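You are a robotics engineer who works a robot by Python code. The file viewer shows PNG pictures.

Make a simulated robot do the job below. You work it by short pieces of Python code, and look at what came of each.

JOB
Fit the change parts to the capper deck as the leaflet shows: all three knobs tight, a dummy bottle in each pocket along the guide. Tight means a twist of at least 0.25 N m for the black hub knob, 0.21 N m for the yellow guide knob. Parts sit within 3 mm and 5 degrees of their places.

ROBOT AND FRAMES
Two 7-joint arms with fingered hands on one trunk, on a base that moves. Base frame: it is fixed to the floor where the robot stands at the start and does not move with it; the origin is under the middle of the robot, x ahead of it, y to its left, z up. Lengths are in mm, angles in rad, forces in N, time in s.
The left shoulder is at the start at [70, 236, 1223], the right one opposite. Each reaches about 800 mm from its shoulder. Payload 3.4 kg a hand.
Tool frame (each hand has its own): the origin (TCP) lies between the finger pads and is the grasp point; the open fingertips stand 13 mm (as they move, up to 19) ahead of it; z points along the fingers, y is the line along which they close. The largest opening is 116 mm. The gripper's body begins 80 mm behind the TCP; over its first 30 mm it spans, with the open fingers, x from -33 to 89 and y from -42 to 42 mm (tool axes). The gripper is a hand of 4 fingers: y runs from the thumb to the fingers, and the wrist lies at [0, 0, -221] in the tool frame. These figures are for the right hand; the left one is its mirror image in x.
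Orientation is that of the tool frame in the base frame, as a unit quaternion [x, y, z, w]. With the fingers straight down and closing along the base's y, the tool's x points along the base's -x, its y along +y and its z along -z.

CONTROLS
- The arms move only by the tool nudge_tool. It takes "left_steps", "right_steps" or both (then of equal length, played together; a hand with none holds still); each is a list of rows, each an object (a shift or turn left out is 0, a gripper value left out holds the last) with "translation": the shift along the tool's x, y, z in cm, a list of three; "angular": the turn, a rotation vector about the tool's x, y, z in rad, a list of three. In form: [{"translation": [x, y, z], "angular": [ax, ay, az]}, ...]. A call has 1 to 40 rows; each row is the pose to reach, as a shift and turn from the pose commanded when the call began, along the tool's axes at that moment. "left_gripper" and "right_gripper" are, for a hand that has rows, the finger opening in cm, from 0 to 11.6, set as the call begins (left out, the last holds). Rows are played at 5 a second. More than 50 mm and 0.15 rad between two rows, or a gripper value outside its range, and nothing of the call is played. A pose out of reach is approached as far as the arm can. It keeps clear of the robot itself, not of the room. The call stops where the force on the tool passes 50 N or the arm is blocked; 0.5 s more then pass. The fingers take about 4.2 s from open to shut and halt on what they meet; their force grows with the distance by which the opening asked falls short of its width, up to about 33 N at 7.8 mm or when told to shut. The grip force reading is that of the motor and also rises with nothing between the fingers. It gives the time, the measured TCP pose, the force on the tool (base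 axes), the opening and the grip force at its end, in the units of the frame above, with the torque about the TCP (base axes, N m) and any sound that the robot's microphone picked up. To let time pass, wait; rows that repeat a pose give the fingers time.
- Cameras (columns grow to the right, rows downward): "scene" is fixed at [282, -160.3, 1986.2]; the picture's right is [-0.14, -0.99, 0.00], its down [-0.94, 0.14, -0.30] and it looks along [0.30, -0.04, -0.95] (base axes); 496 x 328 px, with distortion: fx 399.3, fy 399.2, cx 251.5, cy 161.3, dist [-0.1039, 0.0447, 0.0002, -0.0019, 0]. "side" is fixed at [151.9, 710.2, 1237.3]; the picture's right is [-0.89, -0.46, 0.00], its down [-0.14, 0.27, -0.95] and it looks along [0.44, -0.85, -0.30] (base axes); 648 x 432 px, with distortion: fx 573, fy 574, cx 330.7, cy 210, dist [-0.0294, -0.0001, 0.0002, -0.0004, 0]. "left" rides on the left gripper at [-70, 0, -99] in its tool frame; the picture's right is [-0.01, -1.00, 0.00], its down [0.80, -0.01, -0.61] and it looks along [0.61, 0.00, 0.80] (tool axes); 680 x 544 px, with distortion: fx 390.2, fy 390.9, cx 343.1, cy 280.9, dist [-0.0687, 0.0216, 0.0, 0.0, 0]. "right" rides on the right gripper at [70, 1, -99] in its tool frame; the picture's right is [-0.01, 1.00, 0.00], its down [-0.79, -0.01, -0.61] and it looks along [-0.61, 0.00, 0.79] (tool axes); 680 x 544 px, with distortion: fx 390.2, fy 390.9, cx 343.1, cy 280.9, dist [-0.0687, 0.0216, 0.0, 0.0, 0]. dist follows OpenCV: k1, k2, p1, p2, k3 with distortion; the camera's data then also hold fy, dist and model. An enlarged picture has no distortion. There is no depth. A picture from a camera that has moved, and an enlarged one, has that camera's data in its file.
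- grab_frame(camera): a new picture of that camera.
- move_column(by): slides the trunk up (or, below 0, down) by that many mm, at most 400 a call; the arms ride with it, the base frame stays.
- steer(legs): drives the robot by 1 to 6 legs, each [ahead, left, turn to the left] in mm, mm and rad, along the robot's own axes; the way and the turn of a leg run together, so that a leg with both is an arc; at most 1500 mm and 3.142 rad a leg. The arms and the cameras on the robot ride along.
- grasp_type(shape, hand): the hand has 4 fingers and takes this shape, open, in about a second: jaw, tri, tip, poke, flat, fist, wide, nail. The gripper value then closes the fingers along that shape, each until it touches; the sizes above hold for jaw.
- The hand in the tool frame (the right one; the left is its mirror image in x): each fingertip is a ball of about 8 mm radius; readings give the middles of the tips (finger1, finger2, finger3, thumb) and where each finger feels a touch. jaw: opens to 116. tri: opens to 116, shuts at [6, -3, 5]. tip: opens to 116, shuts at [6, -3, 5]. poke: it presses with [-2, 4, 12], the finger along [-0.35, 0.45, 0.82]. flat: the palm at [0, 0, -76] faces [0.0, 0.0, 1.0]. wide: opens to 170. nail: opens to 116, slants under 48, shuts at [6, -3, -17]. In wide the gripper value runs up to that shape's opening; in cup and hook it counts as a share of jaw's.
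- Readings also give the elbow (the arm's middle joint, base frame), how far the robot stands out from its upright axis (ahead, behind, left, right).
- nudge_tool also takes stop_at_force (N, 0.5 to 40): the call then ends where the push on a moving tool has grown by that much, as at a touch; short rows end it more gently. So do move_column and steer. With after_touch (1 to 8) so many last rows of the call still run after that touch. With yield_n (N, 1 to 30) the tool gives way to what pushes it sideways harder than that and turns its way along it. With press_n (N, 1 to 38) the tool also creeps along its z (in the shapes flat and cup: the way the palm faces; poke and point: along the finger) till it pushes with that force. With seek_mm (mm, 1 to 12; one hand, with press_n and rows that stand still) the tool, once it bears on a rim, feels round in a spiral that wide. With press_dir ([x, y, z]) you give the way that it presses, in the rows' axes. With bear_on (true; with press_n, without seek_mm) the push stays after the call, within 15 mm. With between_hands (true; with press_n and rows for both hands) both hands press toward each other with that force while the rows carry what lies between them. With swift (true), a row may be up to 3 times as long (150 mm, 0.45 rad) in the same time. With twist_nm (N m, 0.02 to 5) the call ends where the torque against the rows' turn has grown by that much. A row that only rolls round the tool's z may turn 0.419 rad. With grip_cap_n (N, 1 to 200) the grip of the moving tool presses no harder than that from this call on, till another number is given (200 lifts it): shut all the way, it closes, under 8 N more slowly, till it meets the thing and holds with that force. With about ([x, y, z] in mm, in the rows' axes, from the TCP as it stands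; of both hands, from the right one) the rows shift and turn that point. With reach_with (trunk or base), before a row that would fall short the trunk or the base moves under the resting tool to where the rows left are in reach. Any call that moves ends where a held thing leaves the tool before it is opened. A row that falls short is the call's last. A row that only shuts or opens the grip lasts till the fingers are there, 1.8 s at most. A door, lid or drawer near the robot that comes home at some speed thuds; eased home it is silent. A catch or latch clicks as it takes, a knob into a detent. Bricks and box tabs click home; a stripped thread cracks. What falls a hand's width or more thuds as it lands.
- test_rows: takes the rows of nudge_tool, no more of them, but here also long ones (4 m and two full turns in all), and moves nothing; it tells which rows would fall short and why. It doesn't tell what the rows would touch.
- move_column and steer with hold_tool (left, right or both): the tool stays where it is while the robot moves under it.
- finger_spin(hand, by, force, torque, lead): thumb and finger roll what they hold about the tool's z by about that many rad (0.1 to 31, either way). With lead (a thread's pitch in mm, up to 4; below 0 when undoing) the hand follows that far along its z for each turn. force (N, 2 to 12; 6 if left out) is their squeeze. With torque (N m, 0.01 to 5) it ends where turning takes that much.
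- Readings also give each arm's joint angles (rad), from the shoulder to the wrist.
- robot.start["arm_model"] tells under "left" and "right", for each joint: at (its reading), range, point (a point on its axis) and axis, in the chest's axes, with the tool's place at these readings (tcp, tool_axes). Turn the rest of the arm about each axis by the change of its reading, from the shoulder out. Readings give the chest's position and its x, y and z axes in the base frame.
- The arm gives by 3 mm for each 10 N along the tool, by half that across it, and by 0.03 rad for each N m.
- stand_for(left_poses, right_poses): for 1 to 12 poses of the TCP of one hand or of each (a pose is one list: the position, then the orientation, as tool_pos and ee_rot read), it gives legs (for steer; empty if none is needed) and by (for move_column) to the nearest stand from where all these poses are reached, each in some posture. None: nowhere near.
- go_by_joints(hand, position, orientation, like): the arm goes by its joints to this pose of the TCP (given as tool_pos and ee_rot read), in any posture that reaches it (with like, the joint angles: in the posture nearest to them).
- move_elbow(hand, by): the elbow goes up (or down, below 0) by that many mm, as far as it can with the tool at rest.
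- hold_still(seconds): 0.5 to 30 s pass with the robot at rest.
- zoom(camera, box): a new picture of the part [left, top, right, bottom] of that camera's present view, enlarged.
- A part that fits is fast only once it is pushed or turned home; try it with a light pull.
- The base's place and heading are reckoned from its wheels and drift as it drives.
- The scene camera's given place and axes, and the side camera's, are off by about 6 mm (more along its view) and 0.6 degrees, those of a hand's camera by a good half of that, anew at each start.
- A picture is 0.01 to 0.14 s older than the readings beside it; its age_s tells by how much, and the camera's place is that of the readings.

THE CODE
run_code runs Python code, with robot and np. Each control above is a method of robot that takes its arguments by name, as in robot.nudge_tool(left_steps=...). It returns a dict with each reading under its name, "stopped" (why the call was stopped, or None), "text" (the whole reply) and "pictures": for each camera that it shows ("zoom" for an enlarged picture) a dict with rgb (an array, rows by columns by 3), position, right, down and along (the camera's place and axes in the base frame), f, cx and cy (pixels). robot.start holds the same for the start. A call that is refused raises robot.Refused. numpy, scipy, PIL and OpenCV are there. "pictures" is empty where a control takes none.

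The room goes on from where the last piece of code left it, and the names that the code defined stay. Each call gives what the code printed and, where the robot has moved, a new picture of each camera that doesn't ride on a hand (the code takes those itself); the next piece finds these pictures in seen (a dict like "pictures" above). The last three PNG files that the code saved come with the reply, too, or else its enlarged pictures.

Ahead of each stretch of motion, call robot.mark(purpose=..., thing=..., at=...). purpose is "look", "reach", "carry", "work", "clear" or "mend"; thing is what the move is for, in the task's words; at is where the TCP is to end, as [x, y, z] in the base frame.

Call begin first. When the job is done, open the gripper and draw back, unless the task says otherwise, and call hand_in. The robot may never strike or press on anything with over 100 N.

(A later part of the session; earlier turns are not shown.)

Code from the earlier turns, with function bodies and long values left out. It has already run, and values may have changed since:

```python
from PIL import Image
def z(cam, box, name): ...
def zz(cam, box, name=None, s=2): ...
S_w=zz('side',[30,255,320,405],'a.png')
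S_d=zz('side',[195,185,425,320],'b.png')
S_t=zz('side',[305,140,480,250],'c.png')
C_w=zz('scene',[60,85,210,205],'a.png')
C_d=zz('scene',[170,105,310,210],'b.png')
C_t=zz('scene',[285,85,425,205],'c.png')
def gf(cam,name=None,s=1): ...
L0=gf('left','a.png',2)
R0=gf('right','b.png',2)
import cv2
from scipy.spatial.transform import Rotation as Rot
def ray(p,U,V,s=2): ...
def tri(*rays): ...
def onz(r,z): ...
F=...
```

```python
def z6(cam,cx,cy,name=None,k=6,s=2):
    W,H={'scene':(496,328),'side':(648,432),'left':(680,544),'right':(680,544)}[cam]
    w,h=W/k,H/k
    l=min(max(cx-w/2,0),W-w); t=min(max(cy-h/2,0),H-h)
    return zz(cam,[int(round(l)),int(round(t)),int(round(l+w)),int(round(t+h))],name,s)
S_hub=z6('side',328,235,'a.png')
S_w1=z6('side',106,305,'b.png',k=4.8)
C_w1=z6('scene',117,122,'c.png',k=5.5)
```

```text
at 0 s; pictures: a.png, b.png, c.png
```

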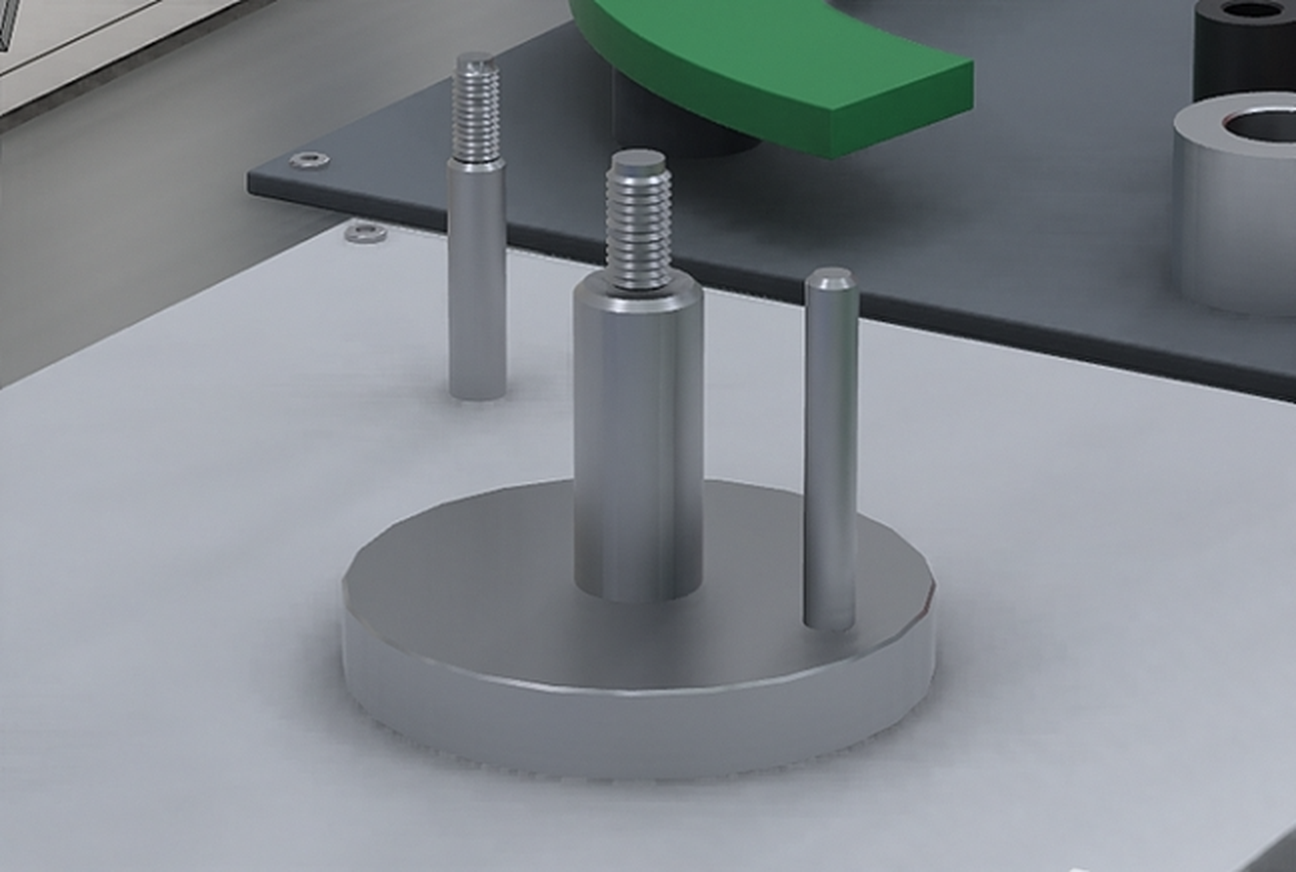

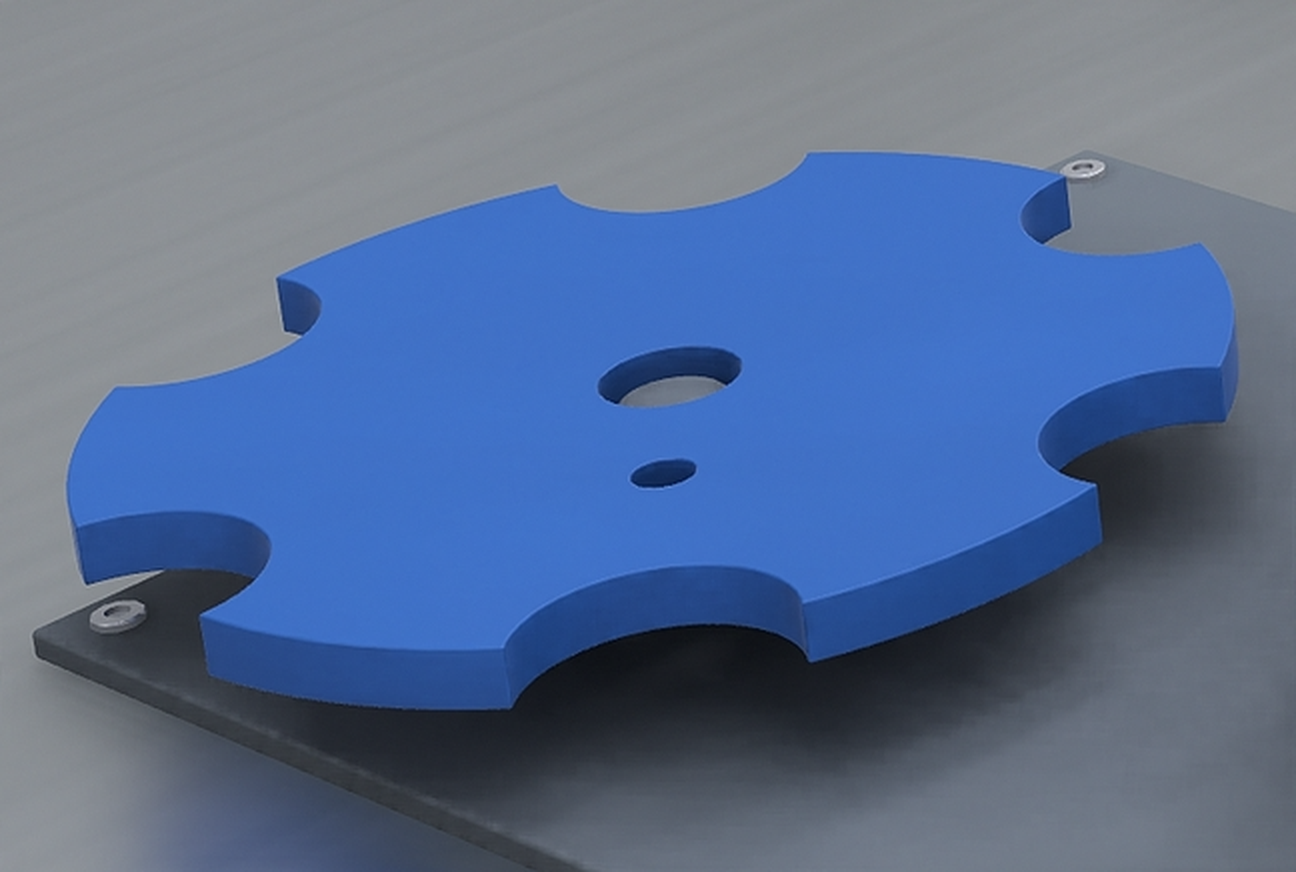

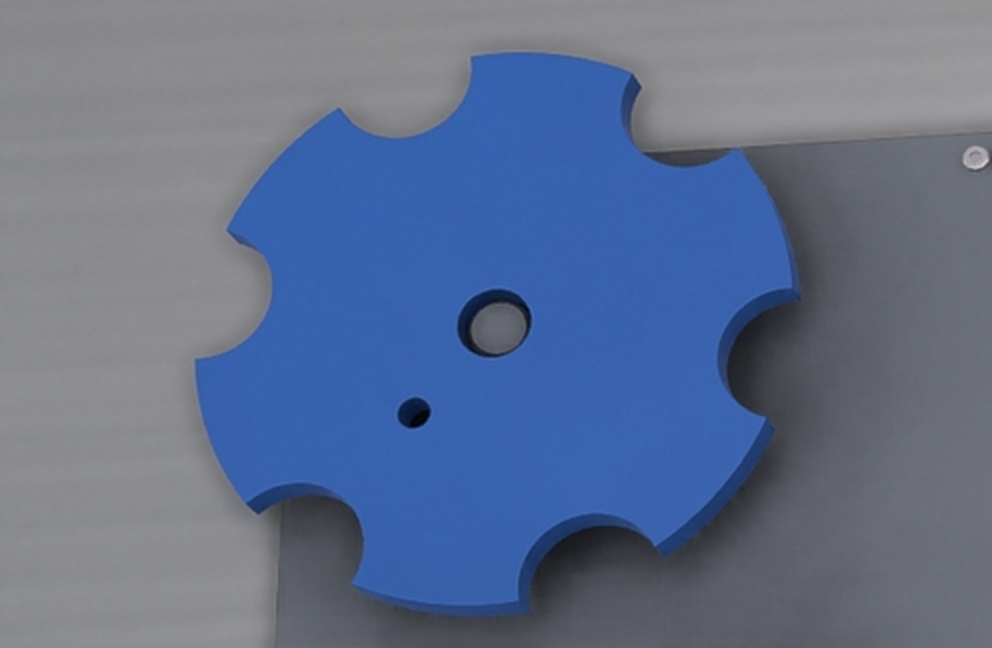

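```python
S_lf=z6('side',400,90,'a.png')
C_lf=z6('scene',190,215,'b.png')
C_rf=z6('scene',375,238,'c.png')
```

```text
at 0 s; pictures: a.png, b.png, c.png
```

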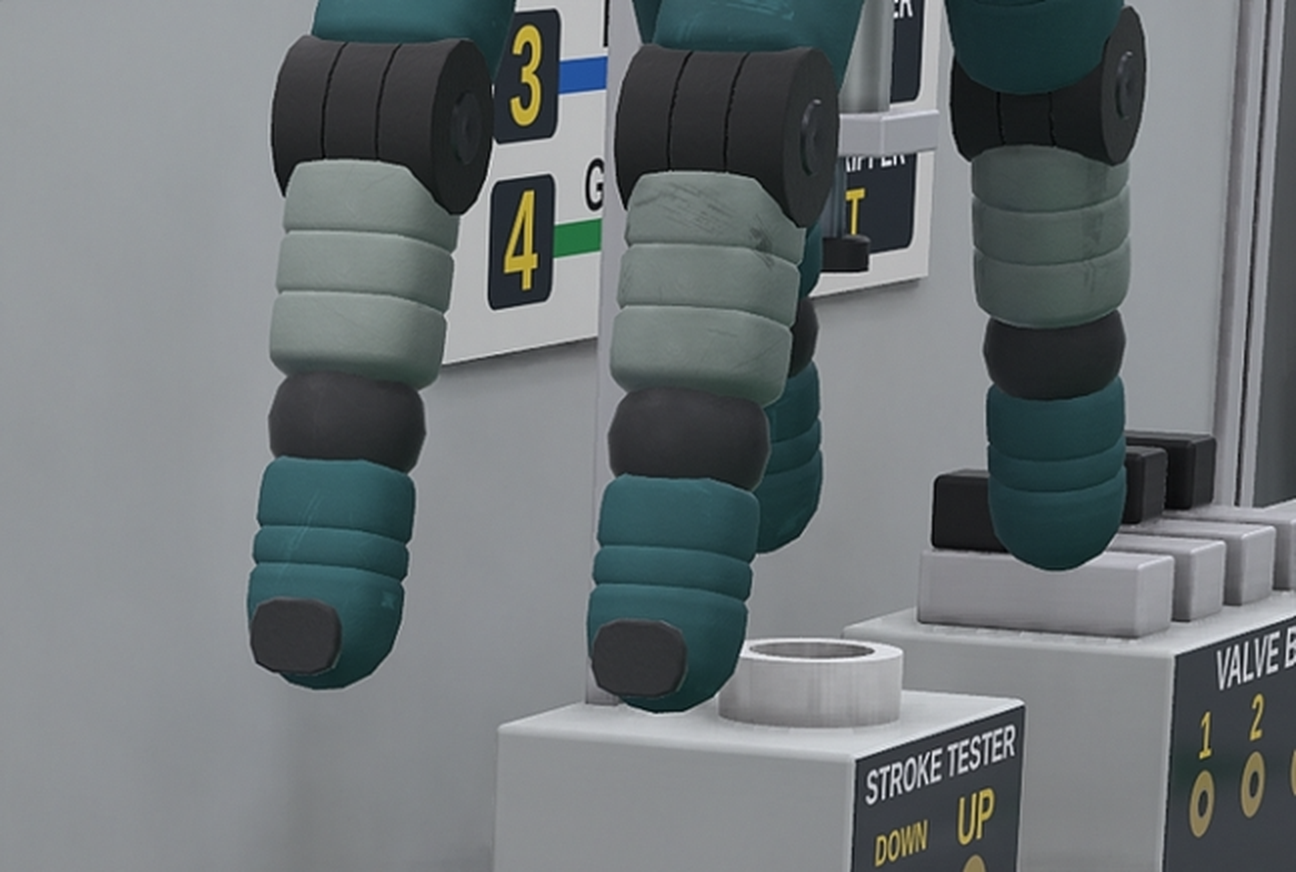

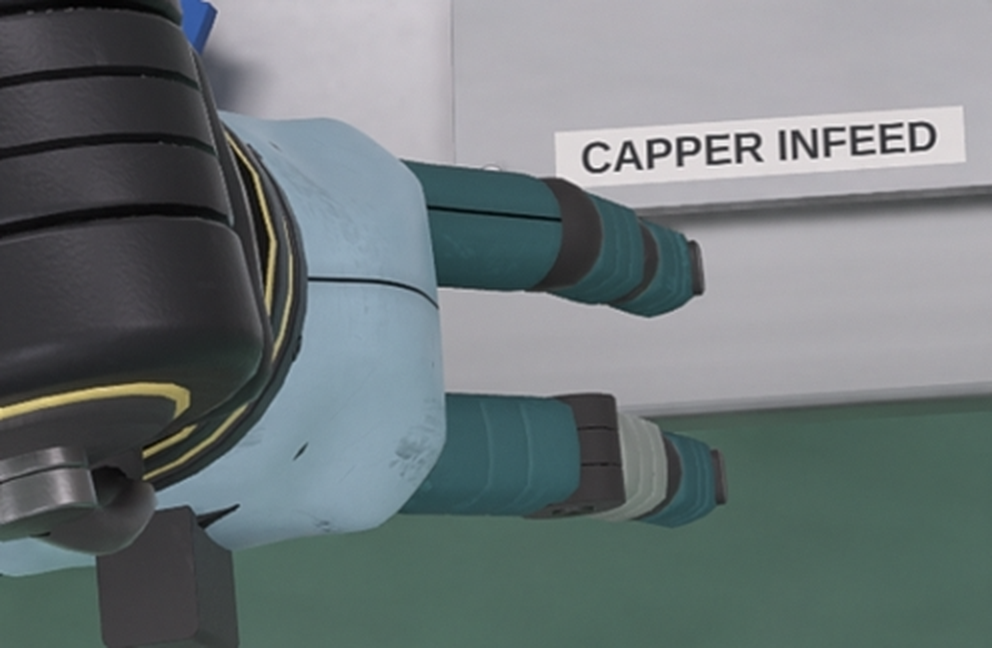

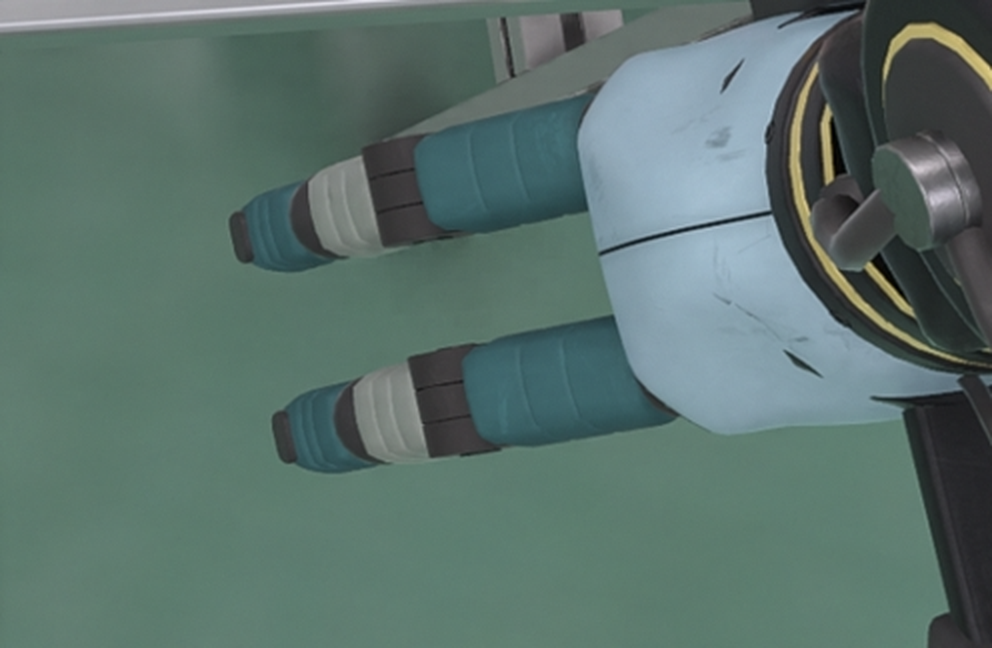

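```python
from scipy.optimize import least_squares
def tag(p,cam,stand=0):
    p['cam']=cam; p['stand']=stand; return p
for p in (S_w,S_d,S_t,S_hub,S_w1,S_lf): tag(p,'side')
for p in (C_w,C_d,C_t,C_w1,C_lf,C_rf): tag(p,'scene')
tag(R0,'right');tag(L0,'left')
STAND=0
_zz=zz;_gf=gf
def zz(cam,box,name=None,s=2): return tag(_zz(cam,box,name,s),cam,STAND)
def gf(cam,name=None,s=2): return tag(_gf(cam,name,s),cam,STAND)
CAL={c:np.zeros(6) for c in ('scene','side','left','right')}
def campose(p,cal=None):
    c=(cal or CAL)[p['cam']]
    R=np.array([p['right'],p['down'],p['along']],float).T
    u,_,vt=np.linalg.svd(R);R=u@vt
    o=np.array(p['position'],float)+R@c[:3]
    return o,R@Rot.from_rotvec(c[3:]).as_matrix()
def norm_xy(p,U,V,s=2):
    u=(U+0.5)/s-0.5; v=(V+0.5)/s-0.5
    if 'dist' in p:
        K=np.array([[p['f'],0,p['cx']],[0,p['fy'],p['cy']],[0,0,1]])
        return cv2.undistortPoints(np.array([[[u,v]]],float),K,np.array(p['dist']))[0,0]
    return np.array([(u-p['cx'])/p['f'],(v-p['cy'])/p['f']])
def ray(p,U,V,s=2):
    x,y=norm_xy(p,U,V,s);o,R=campose(p);d=R@np.array([x,y,1]);return o,d/np.linalg.norm(d)
def proj(p,X,s=2):
    o,R=campose(p);q=(np.atleast_2d(X)-o)@R
    x=q[:,0]/q[:,2];y=q[:,1]/q[:,2]
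    if 'dist' in p:
        k1,k2,p1,p2,_=p['dist'];r2=x*x+y*y;f=1+k1*r2+k2*r2*r2
        x,y=x*f+2*p1*x*y+p2*(r2+2*x*x),y*f+p1*(r2+2*y*y)+2*p2*x*y
    uv=np.c_[x*p['f']+p['cx'],y*p.get('fy',p['f'])+p['cy']]
    return (uv+0.5)*s-0.5
def T(r,h):
    return np.array(r[h+'_tool_pos'],float),Rot.from_quat(r[h+'_ee_rot']).as_matrix()
st=robot.start
pl,Rl=T(st,'left');pr,Rr=T(st,'right')
KN=[(pl+Rl@[-19,66,5],S_lf,327,612),(pl+Rl@[19,66,5],S_lf,667,634),(pl+Rl@[19,-66,5],S_lf,1057,503),
(pl+Rl@[-19,-66,5],C_lf,653,272),(pl+Rl@[19,-66,5],C_lf,675,482),(pr+Rr@[-19,66,5],C_rf,285,227),(pr+Rr@[19,66,5],C_rf,328,428)]
for X,p,u,v in KN: print(proj(p,X),u,v)
F['hub_top']=[(S_hub,639,157),(C_d,486,321)]
F['pin_top']=[(S_hub,832,273),(C_d,490,398)]
F['w1c']=[(S_w1,670,377),(C_w1,494.5,323)]
F['w1p']=[(S_w1,663.5,474),(C_w1,414,413)]
F['ltrayFR']=[(S_w1,1082,167),(C_w1,975,157)]
SAMEZ=[['deckFL','deckFR','deckNR'],['trayNL','trayNR','ltrayFR'],['b1','b2','b3'],['y1','y2'],['sl1','sl2'],['gL','gR'],['studL','studR'],['w1c','w1p']]
def BA(verbose=True):
    names=list(F);cams=list(CAL)
    X0=np.array([tri(*[ray(*a[:3]) for a in F[k]])[0] for k in names])
    x0=np.r_[np.concatenate([CAL[c] for c in cams]),X0.ravel()]
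    obs=[(i,a[0],norm_xy(*a[:3]),a[3] if len(a)>3 else 0.5) for i,k in enumerate(names) for a in F[k]]
    kn=[(X,p,norm_xy(p,u,v)) for X,p,u,v in KN]
    def res(x,parts=False):
        cal={c:x[6*i:6*i+6] for i,c in enumerate(cams)};X=x[24:].reshape(-1,3)
        cache={}
        def cp(p):
            if id(p) not in cache: cache[id(p)]=campose(p,cal)
            return cache[id(p)]
        r1=[];r2=[];r3=[]
        for i,p,xy,sg in obs:
            o,R=cp(p);q=(X[i]-o)@R;r1.append((q[:2]-xy*q[2])/sg)
        for Xk,p,xy in kn:
            o,R=cp(p);q=(Xk-o)@R;r2.append((q[:2]-xy*q[2])/1.2)
        for c in cams:
            s=1 if c in('scene','side') else 0.55
            r3.append(cal[c]/(np.array([4,4,7,.007,.007,.007])*s))
        for g in SAMEZ:
            zs=np.array([X[names.index(k),2] for k in g]);r3.append((zs-zs.mean())/0.2)
        if parts: return r1,r2
        return np.concatenate(r1+r2+r3)
    sol=least_squares(res,x0,x_scale='jac')
    for i,c in enumerate(cams): CAL[c]=sol.x[6*i:6*i+6]
    P=dict(zip(names,sol.x[24:].reshape(-1,3)))
    if verbose:
        r1,r2=res(sol.x,True)
        for c in cams: print(c,CAL[c][:3],np.degrees(CAL[c][3:]))
        for i,k in enumerate(names): print(k,P[k],[round(float(np.linalg.norm(r)*o[3]),1) for r,o in zip(r1,obs) if o[0]==i])
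        print(np.array(r2)*1.2, sol.cost)
    return P
P=BA()
```

```text
[[360.76 662.02]] 327 612
[[708.22 683.93]] 667 634
[[1099.55  549.53]] 1057 503
[[674.92 380.11]] 653 272
[[698.1  593.53]] 675 482
[[280.92 321.69]] 285 227
[[326.18 525.59]] 328 428
scene [ 0.4   9.75 12.15] [-0.76  0.09 -0.24]
side [0.8  1.05 5.38] [-0.24  0.28  0.05]
left [0. 0. 0.] [-0.  0.  0.]
right [-2.13  0.55 -4.76] [ 0.07  0.07 -0.05]
hub_top [ 606.76 -171.97  916.25] [0.4, 0.4]
pin_top [ 573.69 -169.4   903.84] [0.2, 0.2]
studL [701.49 -87.93 892.65] [0.5, 0.2]
studR [ 688.38 -269.12  892.51] [0.5, 0.1, 0.8]
deckFL [768.05 -32.59 835.82] [0.0, 0.0]
deckFR [ 746.28 -332.33  835.83] [0.3, 0.3, 0.1]
deckNR [ 491.42 -314.07  835.81] [0.3, 0.4, 0.2]
w1c [787.5  179.48 856.75] [0.2, 0.2]
w1p [763.14 203.12 856.75] [0.2, 0.2]
ltrayFR [833.79  45.48 828.9 ] [0.1, 0.0]
spacer [ 596.35 -405.49  857.11] [0.1, 0.1, 0.0]
y1 [ 538.19 -396.01  848.63] [0.3, 0.2, 0.4]
y2 [ 504.16 -523.61  848.6 ] [0.2, 0.2, 0.2]
blk [ 511.87 -596.29  855.26] [0.1, 0.4, 0.4]
sl1 [ 624.55 -459.33  861.23] [0.2, 0.2, 0.5]
sl2 [ 628.32 -540.67  861.25] [0.2, 0.5, 0.5]
b1 [ 518.49 -453.05  930.54] [0.7, 0.8, 0.2]
b2 [ 577.78 -500.12  930.53] [0.2, 0.4, 0.3]
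b3 [ 609.82 -597.54  930.54] [0.1, 0.3, 0.2]
gL [ 732.05 -434.1   857.53] [0.4, 0.3, 0.5]
gR [ 718.87 -615.69  857.54] [0.2, 0.4, 0.3]
trayNL [ 488.4  -361.44  828.92] [0.3, 0.2, 0.5]
trayNR [ 467.3  -651.89  828.91] [0.2, 0.2, 0.1]
[[-0.42  0.12]
 [ 0.59  0.08]
 [ 1.13 -0.09]
 [ 0.45 -0.5 ]
 [ 0.58  0.41]
 [-0.51 -0.52]
 [-0.25  0.28]] 22.973422452225652
at 0 s; pictures: none, as the robot has not moved
```

```python
zt=P['w1c'][2]
cor=[(277,278),(554,185),(809,153),(1064,175),(1200,243),(1221,366),(1097,484),(802,601),(504,648),(201,615),(77,527),(115,387)]
for c in cor:
    X=onz(ray(S_w1,*c),zt)-P['w1c'];print(X[:2],np.hypot(*X[:2]).round(2),np.degrees(np.arctan2(X[1],X[0])).round(1))
for c in [(272,290),(398,138),(655,158),(718,350),(580,516),(335,492)]:
    X=onz(ray(C_w1,*c),zt)-P['w1c'];print('pocket',X[:2],np.hypot(*X[:2]).round(2),np.degrees(np.arctan2(X[1],X[0])).round(1))
X=P['w1p']-P['w1c'];print(np.hypot(*X[:2]),np.degrees(np.arctan2(X[1],X[0])))
X=P['pin_top']-P['hub_top'];print(np.hypot(*X[:2]),np.degrees(np.arctan2(X[1],X[0])))
def scale(p,X,s=2):
    o,R=campose(p);return ((X-o)@R)[2]/p['f']/s
def zat(p,U,V,xy):
    o,d=ray(p,U,V);t=((np.array(xy[:2])-o[:2])@d[:2])/(d[:2]@d[:2]);return (o+t*d)[2]
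print('hole',(531-458)*scale(C_w1,P['w1c']),(431-397.5)*scale(C_w1,P['w1c']))
print('thick',zt-zat(S_w1,511,708,onz(ray(S_w1,504,648),zt)))
sc=scale(S_hub,P['hub_top']-[0,0,25]);print('shaft',130*sc,'thread',66*sc,54*sc,'pin',54*sc,'flange',594*scale(S_hub,P['hub_top']-[0,0,65]))
print('shoulder',zat(S_hub,639,283,P['hub_top']),zat(S_hub,639,293,P['hub_top']),'flange top',zat(S_hub,639,581,P['hub_top']),'pin ch',zat(S_hub,832,283,P['pin_top']))
print('stud',58*scale(S_hub,P['studR']),48*scale(S_hub,P['studR']),zat(S_hub,476,57,P['studR']),zat(S_hub,476,163,P['studR']),zat(S_hub,478,392,P['studR']))
w2c=onz(ray(S_w,937,351),zt);w2p=onz(ray(S_w,1043,356),zt);X=w2p-w2c;print(w2c,w2p,np.hypot(*X[:2]),np.degrees(np.arctan2(X[1],X[0])))
for k,w,wi in [('spacer',136,73),('y1',113,28),('blk',155,35),('sl2',68,35),('b1',130,82)]:
    print(k,w*scale(S_t,P[k]),wi*scale(S_t,P[k]))
print(np.linalg.norm(P['studL']-P['studR']),np.linalg.norm(P['gL']-P['gR']))
S_k=z6('side',415,205,'a.png')
R_k=z6('right',270,265,'b.png',k=5)
R_s=z6('right',385,315,'c.png',k=5)
```

```text
[84.14  3.39] 84.21 2.3
[ 73.18 -42.63] 84.69 -30.2
[ 44.98 -71.7 ] 84.64 -57.9
[ -0.22 -84.69] 84.69 -90.2
[-39.47 -74.64] 84.44 -117.9
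[-73.85 -41.84] 84.88 -150.5
[-84.69  -3.44] 84.76 -177.7
[-72.64  42.59] 84.2 149.6
[-45.62  71.48] 84.8 122.5
[ 0.34 84.42] 84.42 89.8
[39.01 74.82] 84.38 62.5
[73.56 41.61] 84.52 29.5
pocket [19.04 62.44] 65.28 73.0
pocket [61.6  25.22] 66.57 22.3
pocket [ 45.12 -47.78] 65.72 -46.6
pocket [-16.87 -62.36] 64.61 -105.1
pocket [-61.65 -21.21] 65.2 -161.0
pocket [-44.99  46.57] 64.75 134.0
33.94706844749769 135.84496010611932
33.17139568046451 175.55135918009412
hole 20.766277565273445 9.52973011557069
thick 9.462111501664367
shaft 19.77536305034379 thread 10.039799702482231 8.214381574758189 pin 8.214381574758189 flange 91.40910562433682
shoulder 896.2648176339023 894.6587881915355 flange top 847.7517609660487 pin ch 902.2138099476426
stud 9.813467595322715 8.12149042371535 894.2861436713955 875.4479250108143 834.1066751089948
[593.65 123.53 856.75] [562.   111.1  856.75] 33.996015013113215 -158.54815254118117
spacer 40.14229907630755 21.54696935713567
y1 32.536707503427344 8.062193009698811
blk 50.36576392163569 11.372914433917735
sl2 22.1165857688491 11.383536792789977
b1 37.89259463046768 23.90148276691038
181.65938379795452 182.07141250840596
at 0 s; pictures: a.png, b.png, c.png
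```

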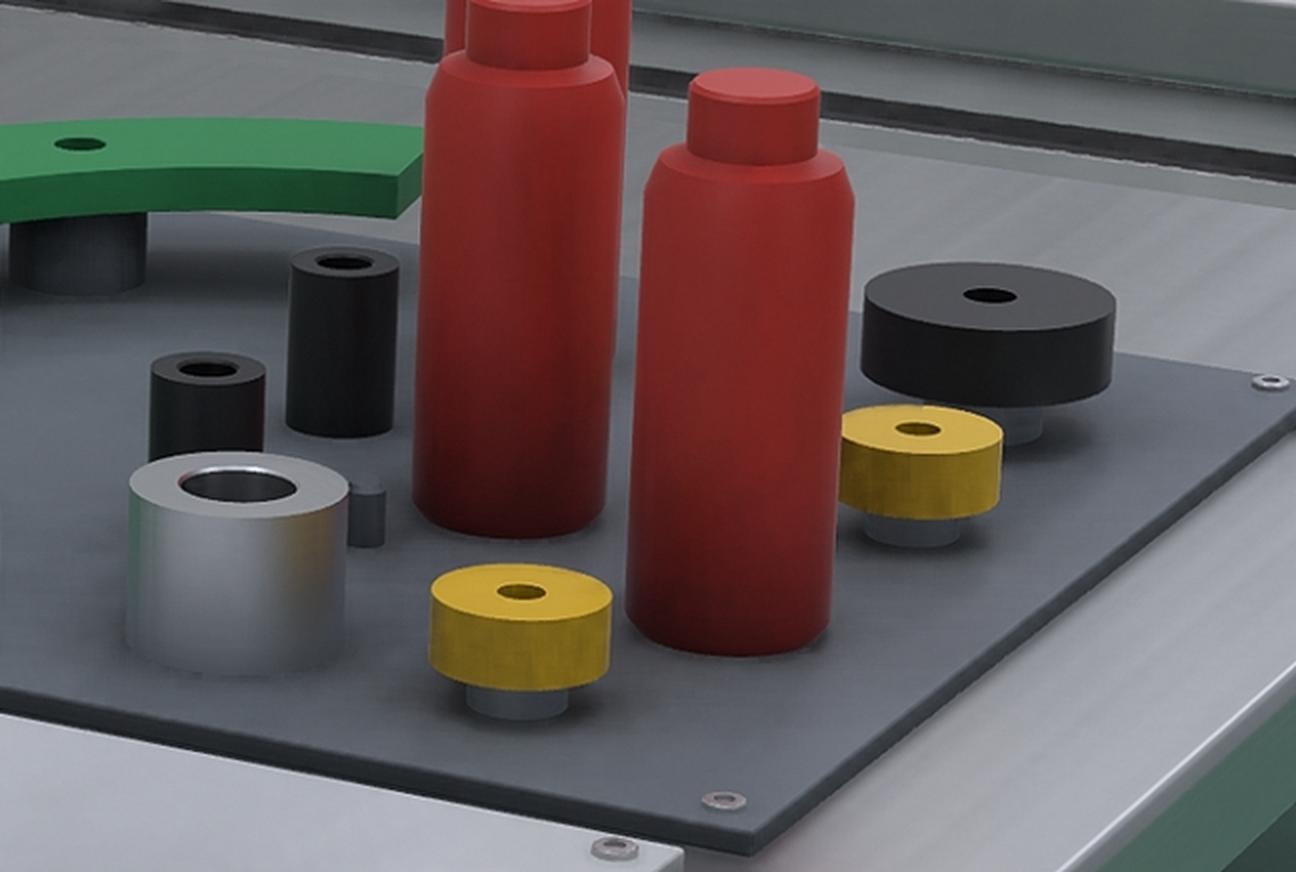

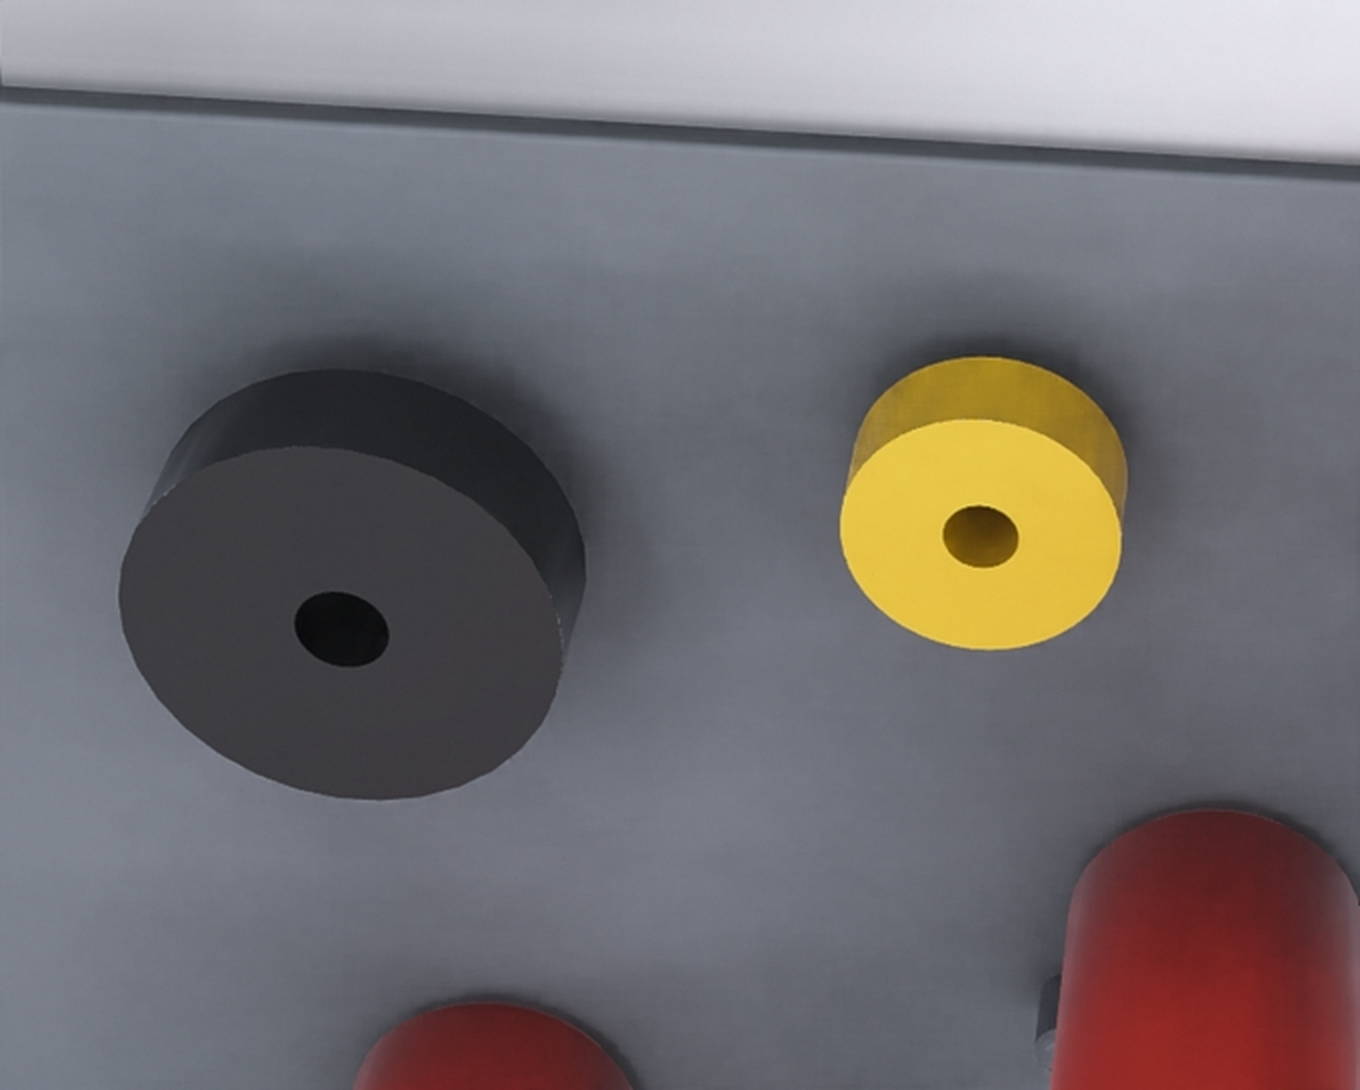

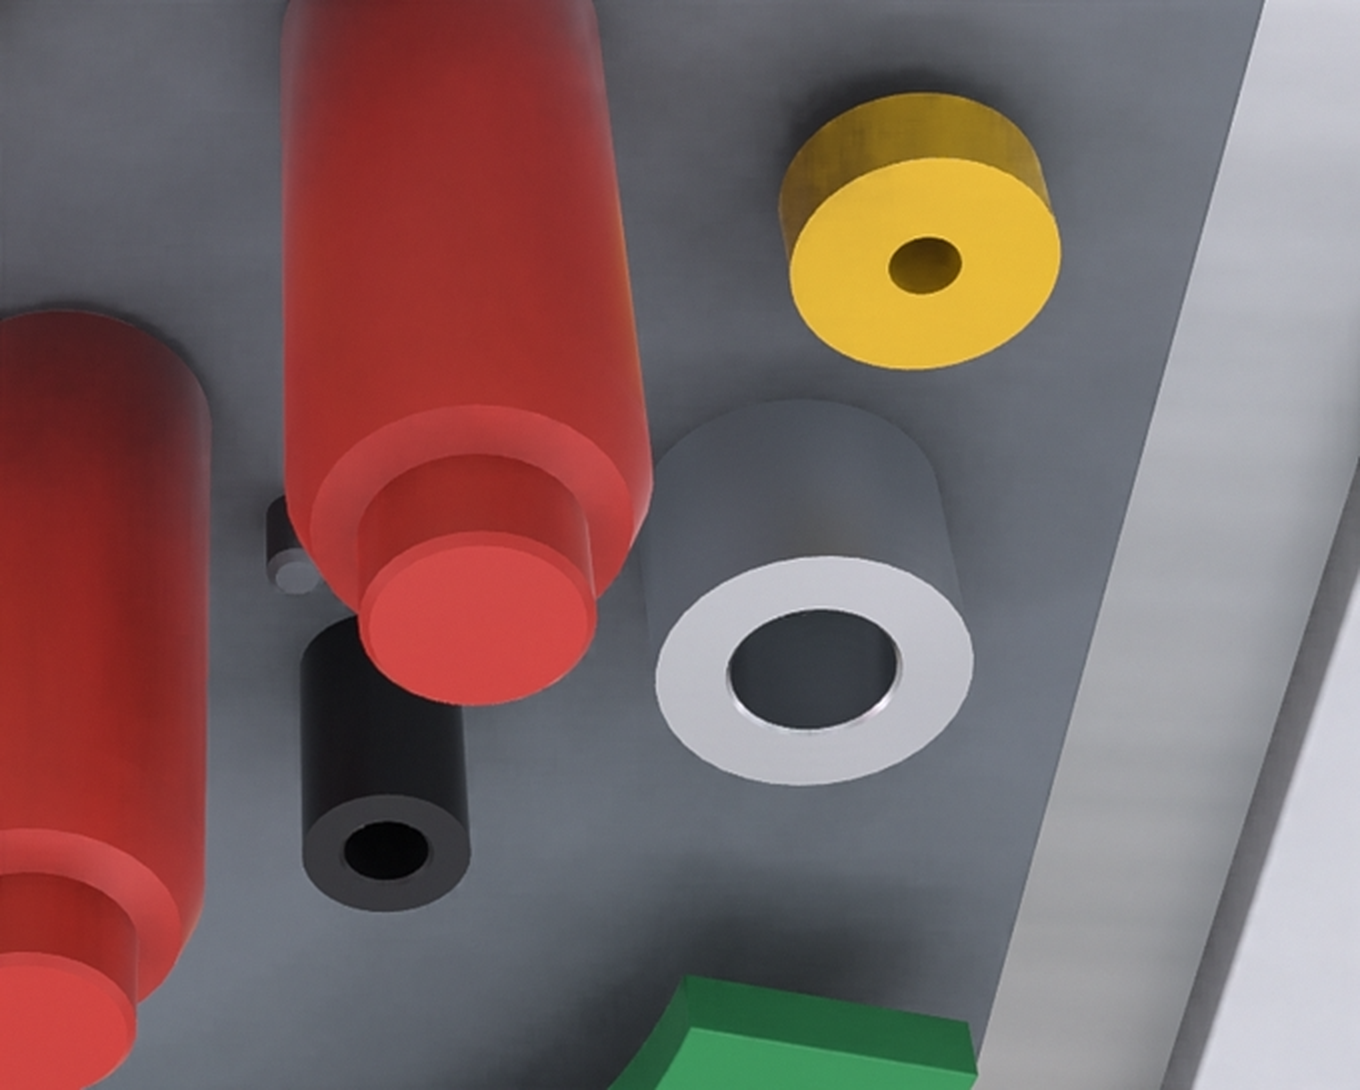

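```python
def Rdown(yaw_deg):
    return Rot.from_euler('z',yaw_deg,degrees=True).as_matrix()@np.diag([-1.,1,-1])
def pose(p,yaw): return list(map(float,p))+list(Rot.from_matrix(Rdown(yaw)).as_quat())
r=robot.stand_for(left_poses=[pose([787,179,840],-44),pose([594,123,840],21),pose([607,-172,840],-4),pose([607,-172,950],-4)],
  right_poses=[pose([760,-528,855],-94),pose([701,-88,880],0),pose([512,-596,850],0),pose([538,-396,850],0),pose([607,-172,900],0),pose([650,-100,1020],0)])
print(r['text'])
AM=robot.start['arm_model']
def fk(h,q):
    m=AM[h];R=np.eye(3);t=np.zeros(3);pts=[]
    for i in range(7):
        a=np.array(m['axis'][i]);a/=np.linalg.norm(a);p=np.array(m['point'][i])
        pts.append(R@p+t)
        Ri=Rot.from_rotvec(a*(q[i]-m['at'][i])).as_matrix()
        t=R@(p-Ri@p)+t;R=R@Ri
    return R@np.array(m['tcp'])+t,R@np.array(m['tool_axes']).T,np.array(pts)
for h in('left','right'):
    q=np.array(AM[h]['at']);
    for e in (0.035,0.3,0.5,0.8,1.2):
        q[3]=e;_,_,pts=fk(h,q);print(h,e,np.linalg.norm(pts[5]-pts[1]))
C0=gf('scene','a.png');S0=gf('side','b.png')
print(onz(ray(C0,600,436),824),onz(ray(C0,300,452),824))
```

```text
legs: [[375.0, -75.0, 0.0]]
by: 100.0
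left 0.035 577.9087287054114
left 0.3 579.1056430362682
left 0.5 573.2991147890966
left 0.8 553.9127671879917
left 1.2 508.8924362109243
right 0.035 578.0459572048426
right 0.3 579.2264707874579
right 0.5 573.4062321538128
right 0.8 553.9975065888991
right 1.2 508.9447896051973
[ 428.03 -325.17  824.  ] [464.39 106.59 824.  ]
at 0 s; pictures: scene, side, a.png, b.png
```

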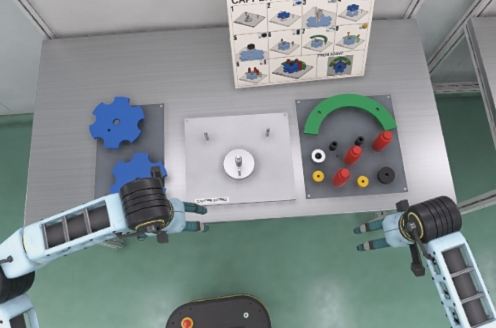

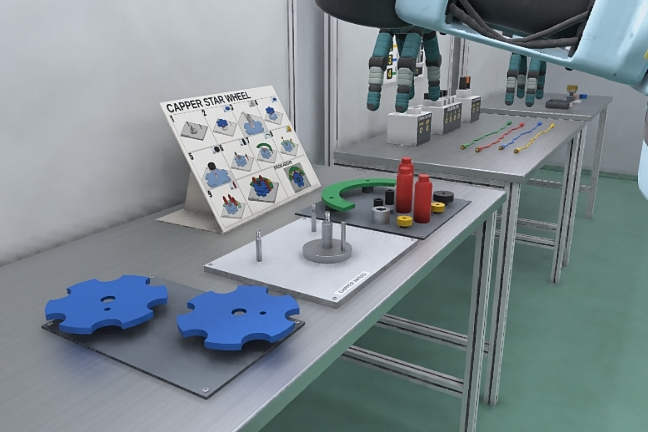

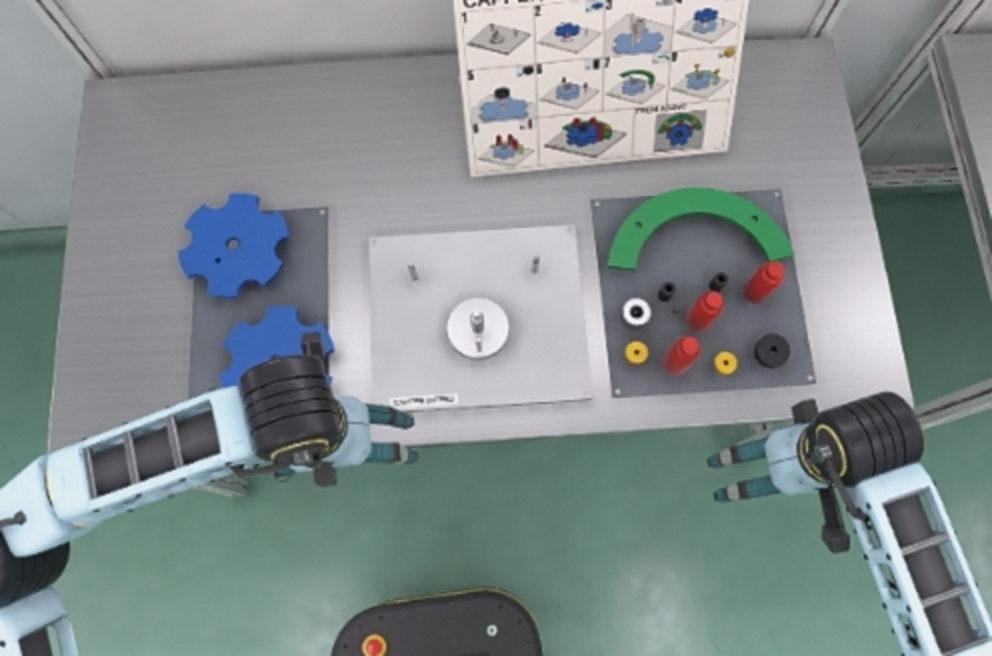

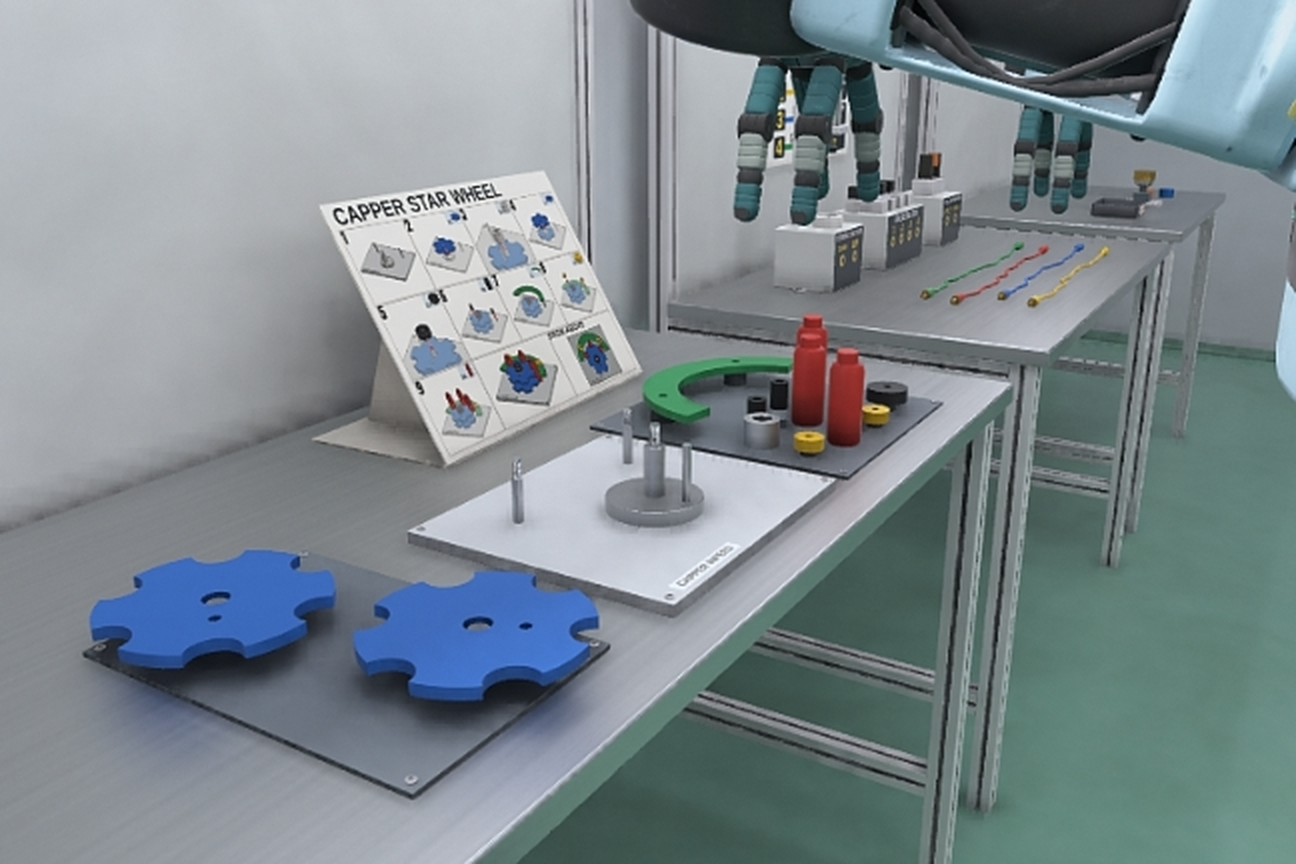

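```python
def ik(h,p,R,chest,q0,w=0.02):
    lo,hi=np.array(AM[h]['range']).T;q0=np.array(q0)
    def f(q):
        t,Rt,_=fk(h,q);return np.r_[(t+chest-p)/100,Rot.from_matrix(Rt.T@R).as_rotvec(),w*(q-q0)]
    s=least_squares(f,np.clip(q0,lo+.06,hi-.06),bounds=(lo+.05,hi-.05));return s.x,np.linalg.norm(s.fun[:3])*100,np.linalg.norm(s.fun[3:6])
for ch in ([260,-70,1223],[300,-75,1223]):
  print(ch)
  for h,ps in (('left',[([787,179,840],-44),([787,179,950],-44),([594,123,840],21),([607,-172,840],-4),([607,-172,950],-4)]),('right',[([760,-528,855],-94),([760,-528,855],86),([701,-88,880],0),([512,-596,850],0),([538,-396,850],0),([538,-396,1000],0),([607,-172,900],0),([650,-100,1020],0)])):
    for p,y in ps:
        print(h,p,y,*[np.round(a,2) for a in ik(h,np.array(p),Rdown(y),np.array(ch),st[h+'_joint angles'])])
# column front
print(onz(ray(L0,675,437),300),onz(ray(L0,675,437),250),onz(ray(L0,675,205),100))
print(tri(ray(L0,581,300),ray(C0,374,647)),tri(ray(L0,768,300),ray(C0,492,630)))
```

```text
[260, -70, 1223]
left [787, 179, 840] -44 [ 1.33  0.73 -1.72  1.35 -1.69  1.23 -1.69] 0.03 0.0
left [787, 179, 950] -44 [ 1.48  0.82 -1.61  1.5  -1.62  1.47 -1.65] 0.02 0.0
left [594, 123, 840] 21 [ 1.26  1.02 -1.82  2.2  -2.02  1.26  0.06] 0.03 0.0
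left [607, -172, 840] -4 [ 1.29 -0.07 -1.82  1.46 -1.83  1.32 -0.05] 0.01 0.0
left [607, -172, 950] -4 [ 1.49 -0.03 -1.66  1.6  -1.65  1.49 -0.  ] 0.01 0.0
right [760, -528, 855] -94 [ 1.73  0.88 -2.52  1.01 -0.83  1.03  2.95] 4.03 0.15
right [760, -528, 855] 86 [ 0.9   1.04 -1.04  1.2  -1.85  1.4   0.16] 0.06 0.0
right [701, -88, 880] 0 [ 0.99  0.29 -1.26  1.57 -2.12  1.68  2.73] 0.03 0.0
right [512, -596, 850] 0 [ 0.43  1.94 -1.24  1.93 -1.46  0.74  1.58] 0.02 0.0
right [538, -396, 850] 0 [ 0.33  1.63 -0.97  2.35 -2.01  1.09  2.43] 0.03 0.0
right [538, -396, 1000] 0 [ 0.58  1.88 -0.68  2.46 -1.4   1.35  2.25] 3.05 0.07
right [607, -172, 900] 0 [ 0.8   0.67 -1.16  2.15 -2.12  1.78  2.86] 0.04 0.0
right [650, -100, 1020] 0 [ 1.17  0.36 -1.11  1.9  -1.84  1.96  2.95] 0.77 0.02
[300, -75, 1223]
left [787, 179, 840] -44 [ 1.34  0.86 -1.76  1.57 -1.73  1.21 -1.59] 0.02 0.0
left [787, 179, 950] -44 [ 1.48  0.94 -1.62  1.71 -1.64  1.46 -1.57] 0.02 0.0
left [594, 123, 840] 21 [ 1.23  1.1  -1.86  2.33 -2.11  1.27  0.13] 0.03 0.0
left [607, -172, 840] -4 [ 1.28 -0.05 -1.84  1.61 -1.87  1.34  0.09] 0.01 0.0
left [607, -172, 950] -4 [ 1.48 -0.02 -1.67  1.75 -1.67  1.5   0.13] 0.01 0.0
right [760, -528, 855] -94 [ 1.81  1.04 -2.52  1.21 -0.93  1.01  2.95] 5.59 0.21
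right [760, -528, 855] 86 [ 0.75  1.19 -0.97  1.44 -1.82  1.37  0.25] 0.05 0.0
right [701, -88, 880] 0 [ 0.93  0.32 -1.26  1.73 -2.16  1.72  2.84] 0.03 0.0
right [512, -596, 850] 0 [ 0.47  2.03 -1.38  2.02 -1.48  0.64  1.56] 0.02 0.0
right [538, -396, 850] 0 [ 0.34  1.73 -1.08  2.46 -2.08  1.01  2.5 ] 0.74 0.01
right [538, -396, 1000] 0 [ 0.6   1.95 -0.75  2.46 -1.26  1.36  2.15] 9.71 0.21
right [607, -172, 900] 0 [ 0.72  0.68 -1.15  2.28 -2.18  1.83  2.95] 0.04 0.0
right [650, -100, 1020] 0 [ 1.1   0.38 -1.08  2.04 -1.81  1.96  2.95] 4.33 0.13
[-27.37  -3.89 300.  ] [-54.27  -3.32 250.  ] [227.16  -1.01 100.  ]
(array([138.65, 121.39, 236.58]), [1.4, 1.4]) (array([ 139.65, -123.23,  234.04]), [1.5, 1.5])
at 0 s; pictures: none, as the robot has not moved
```

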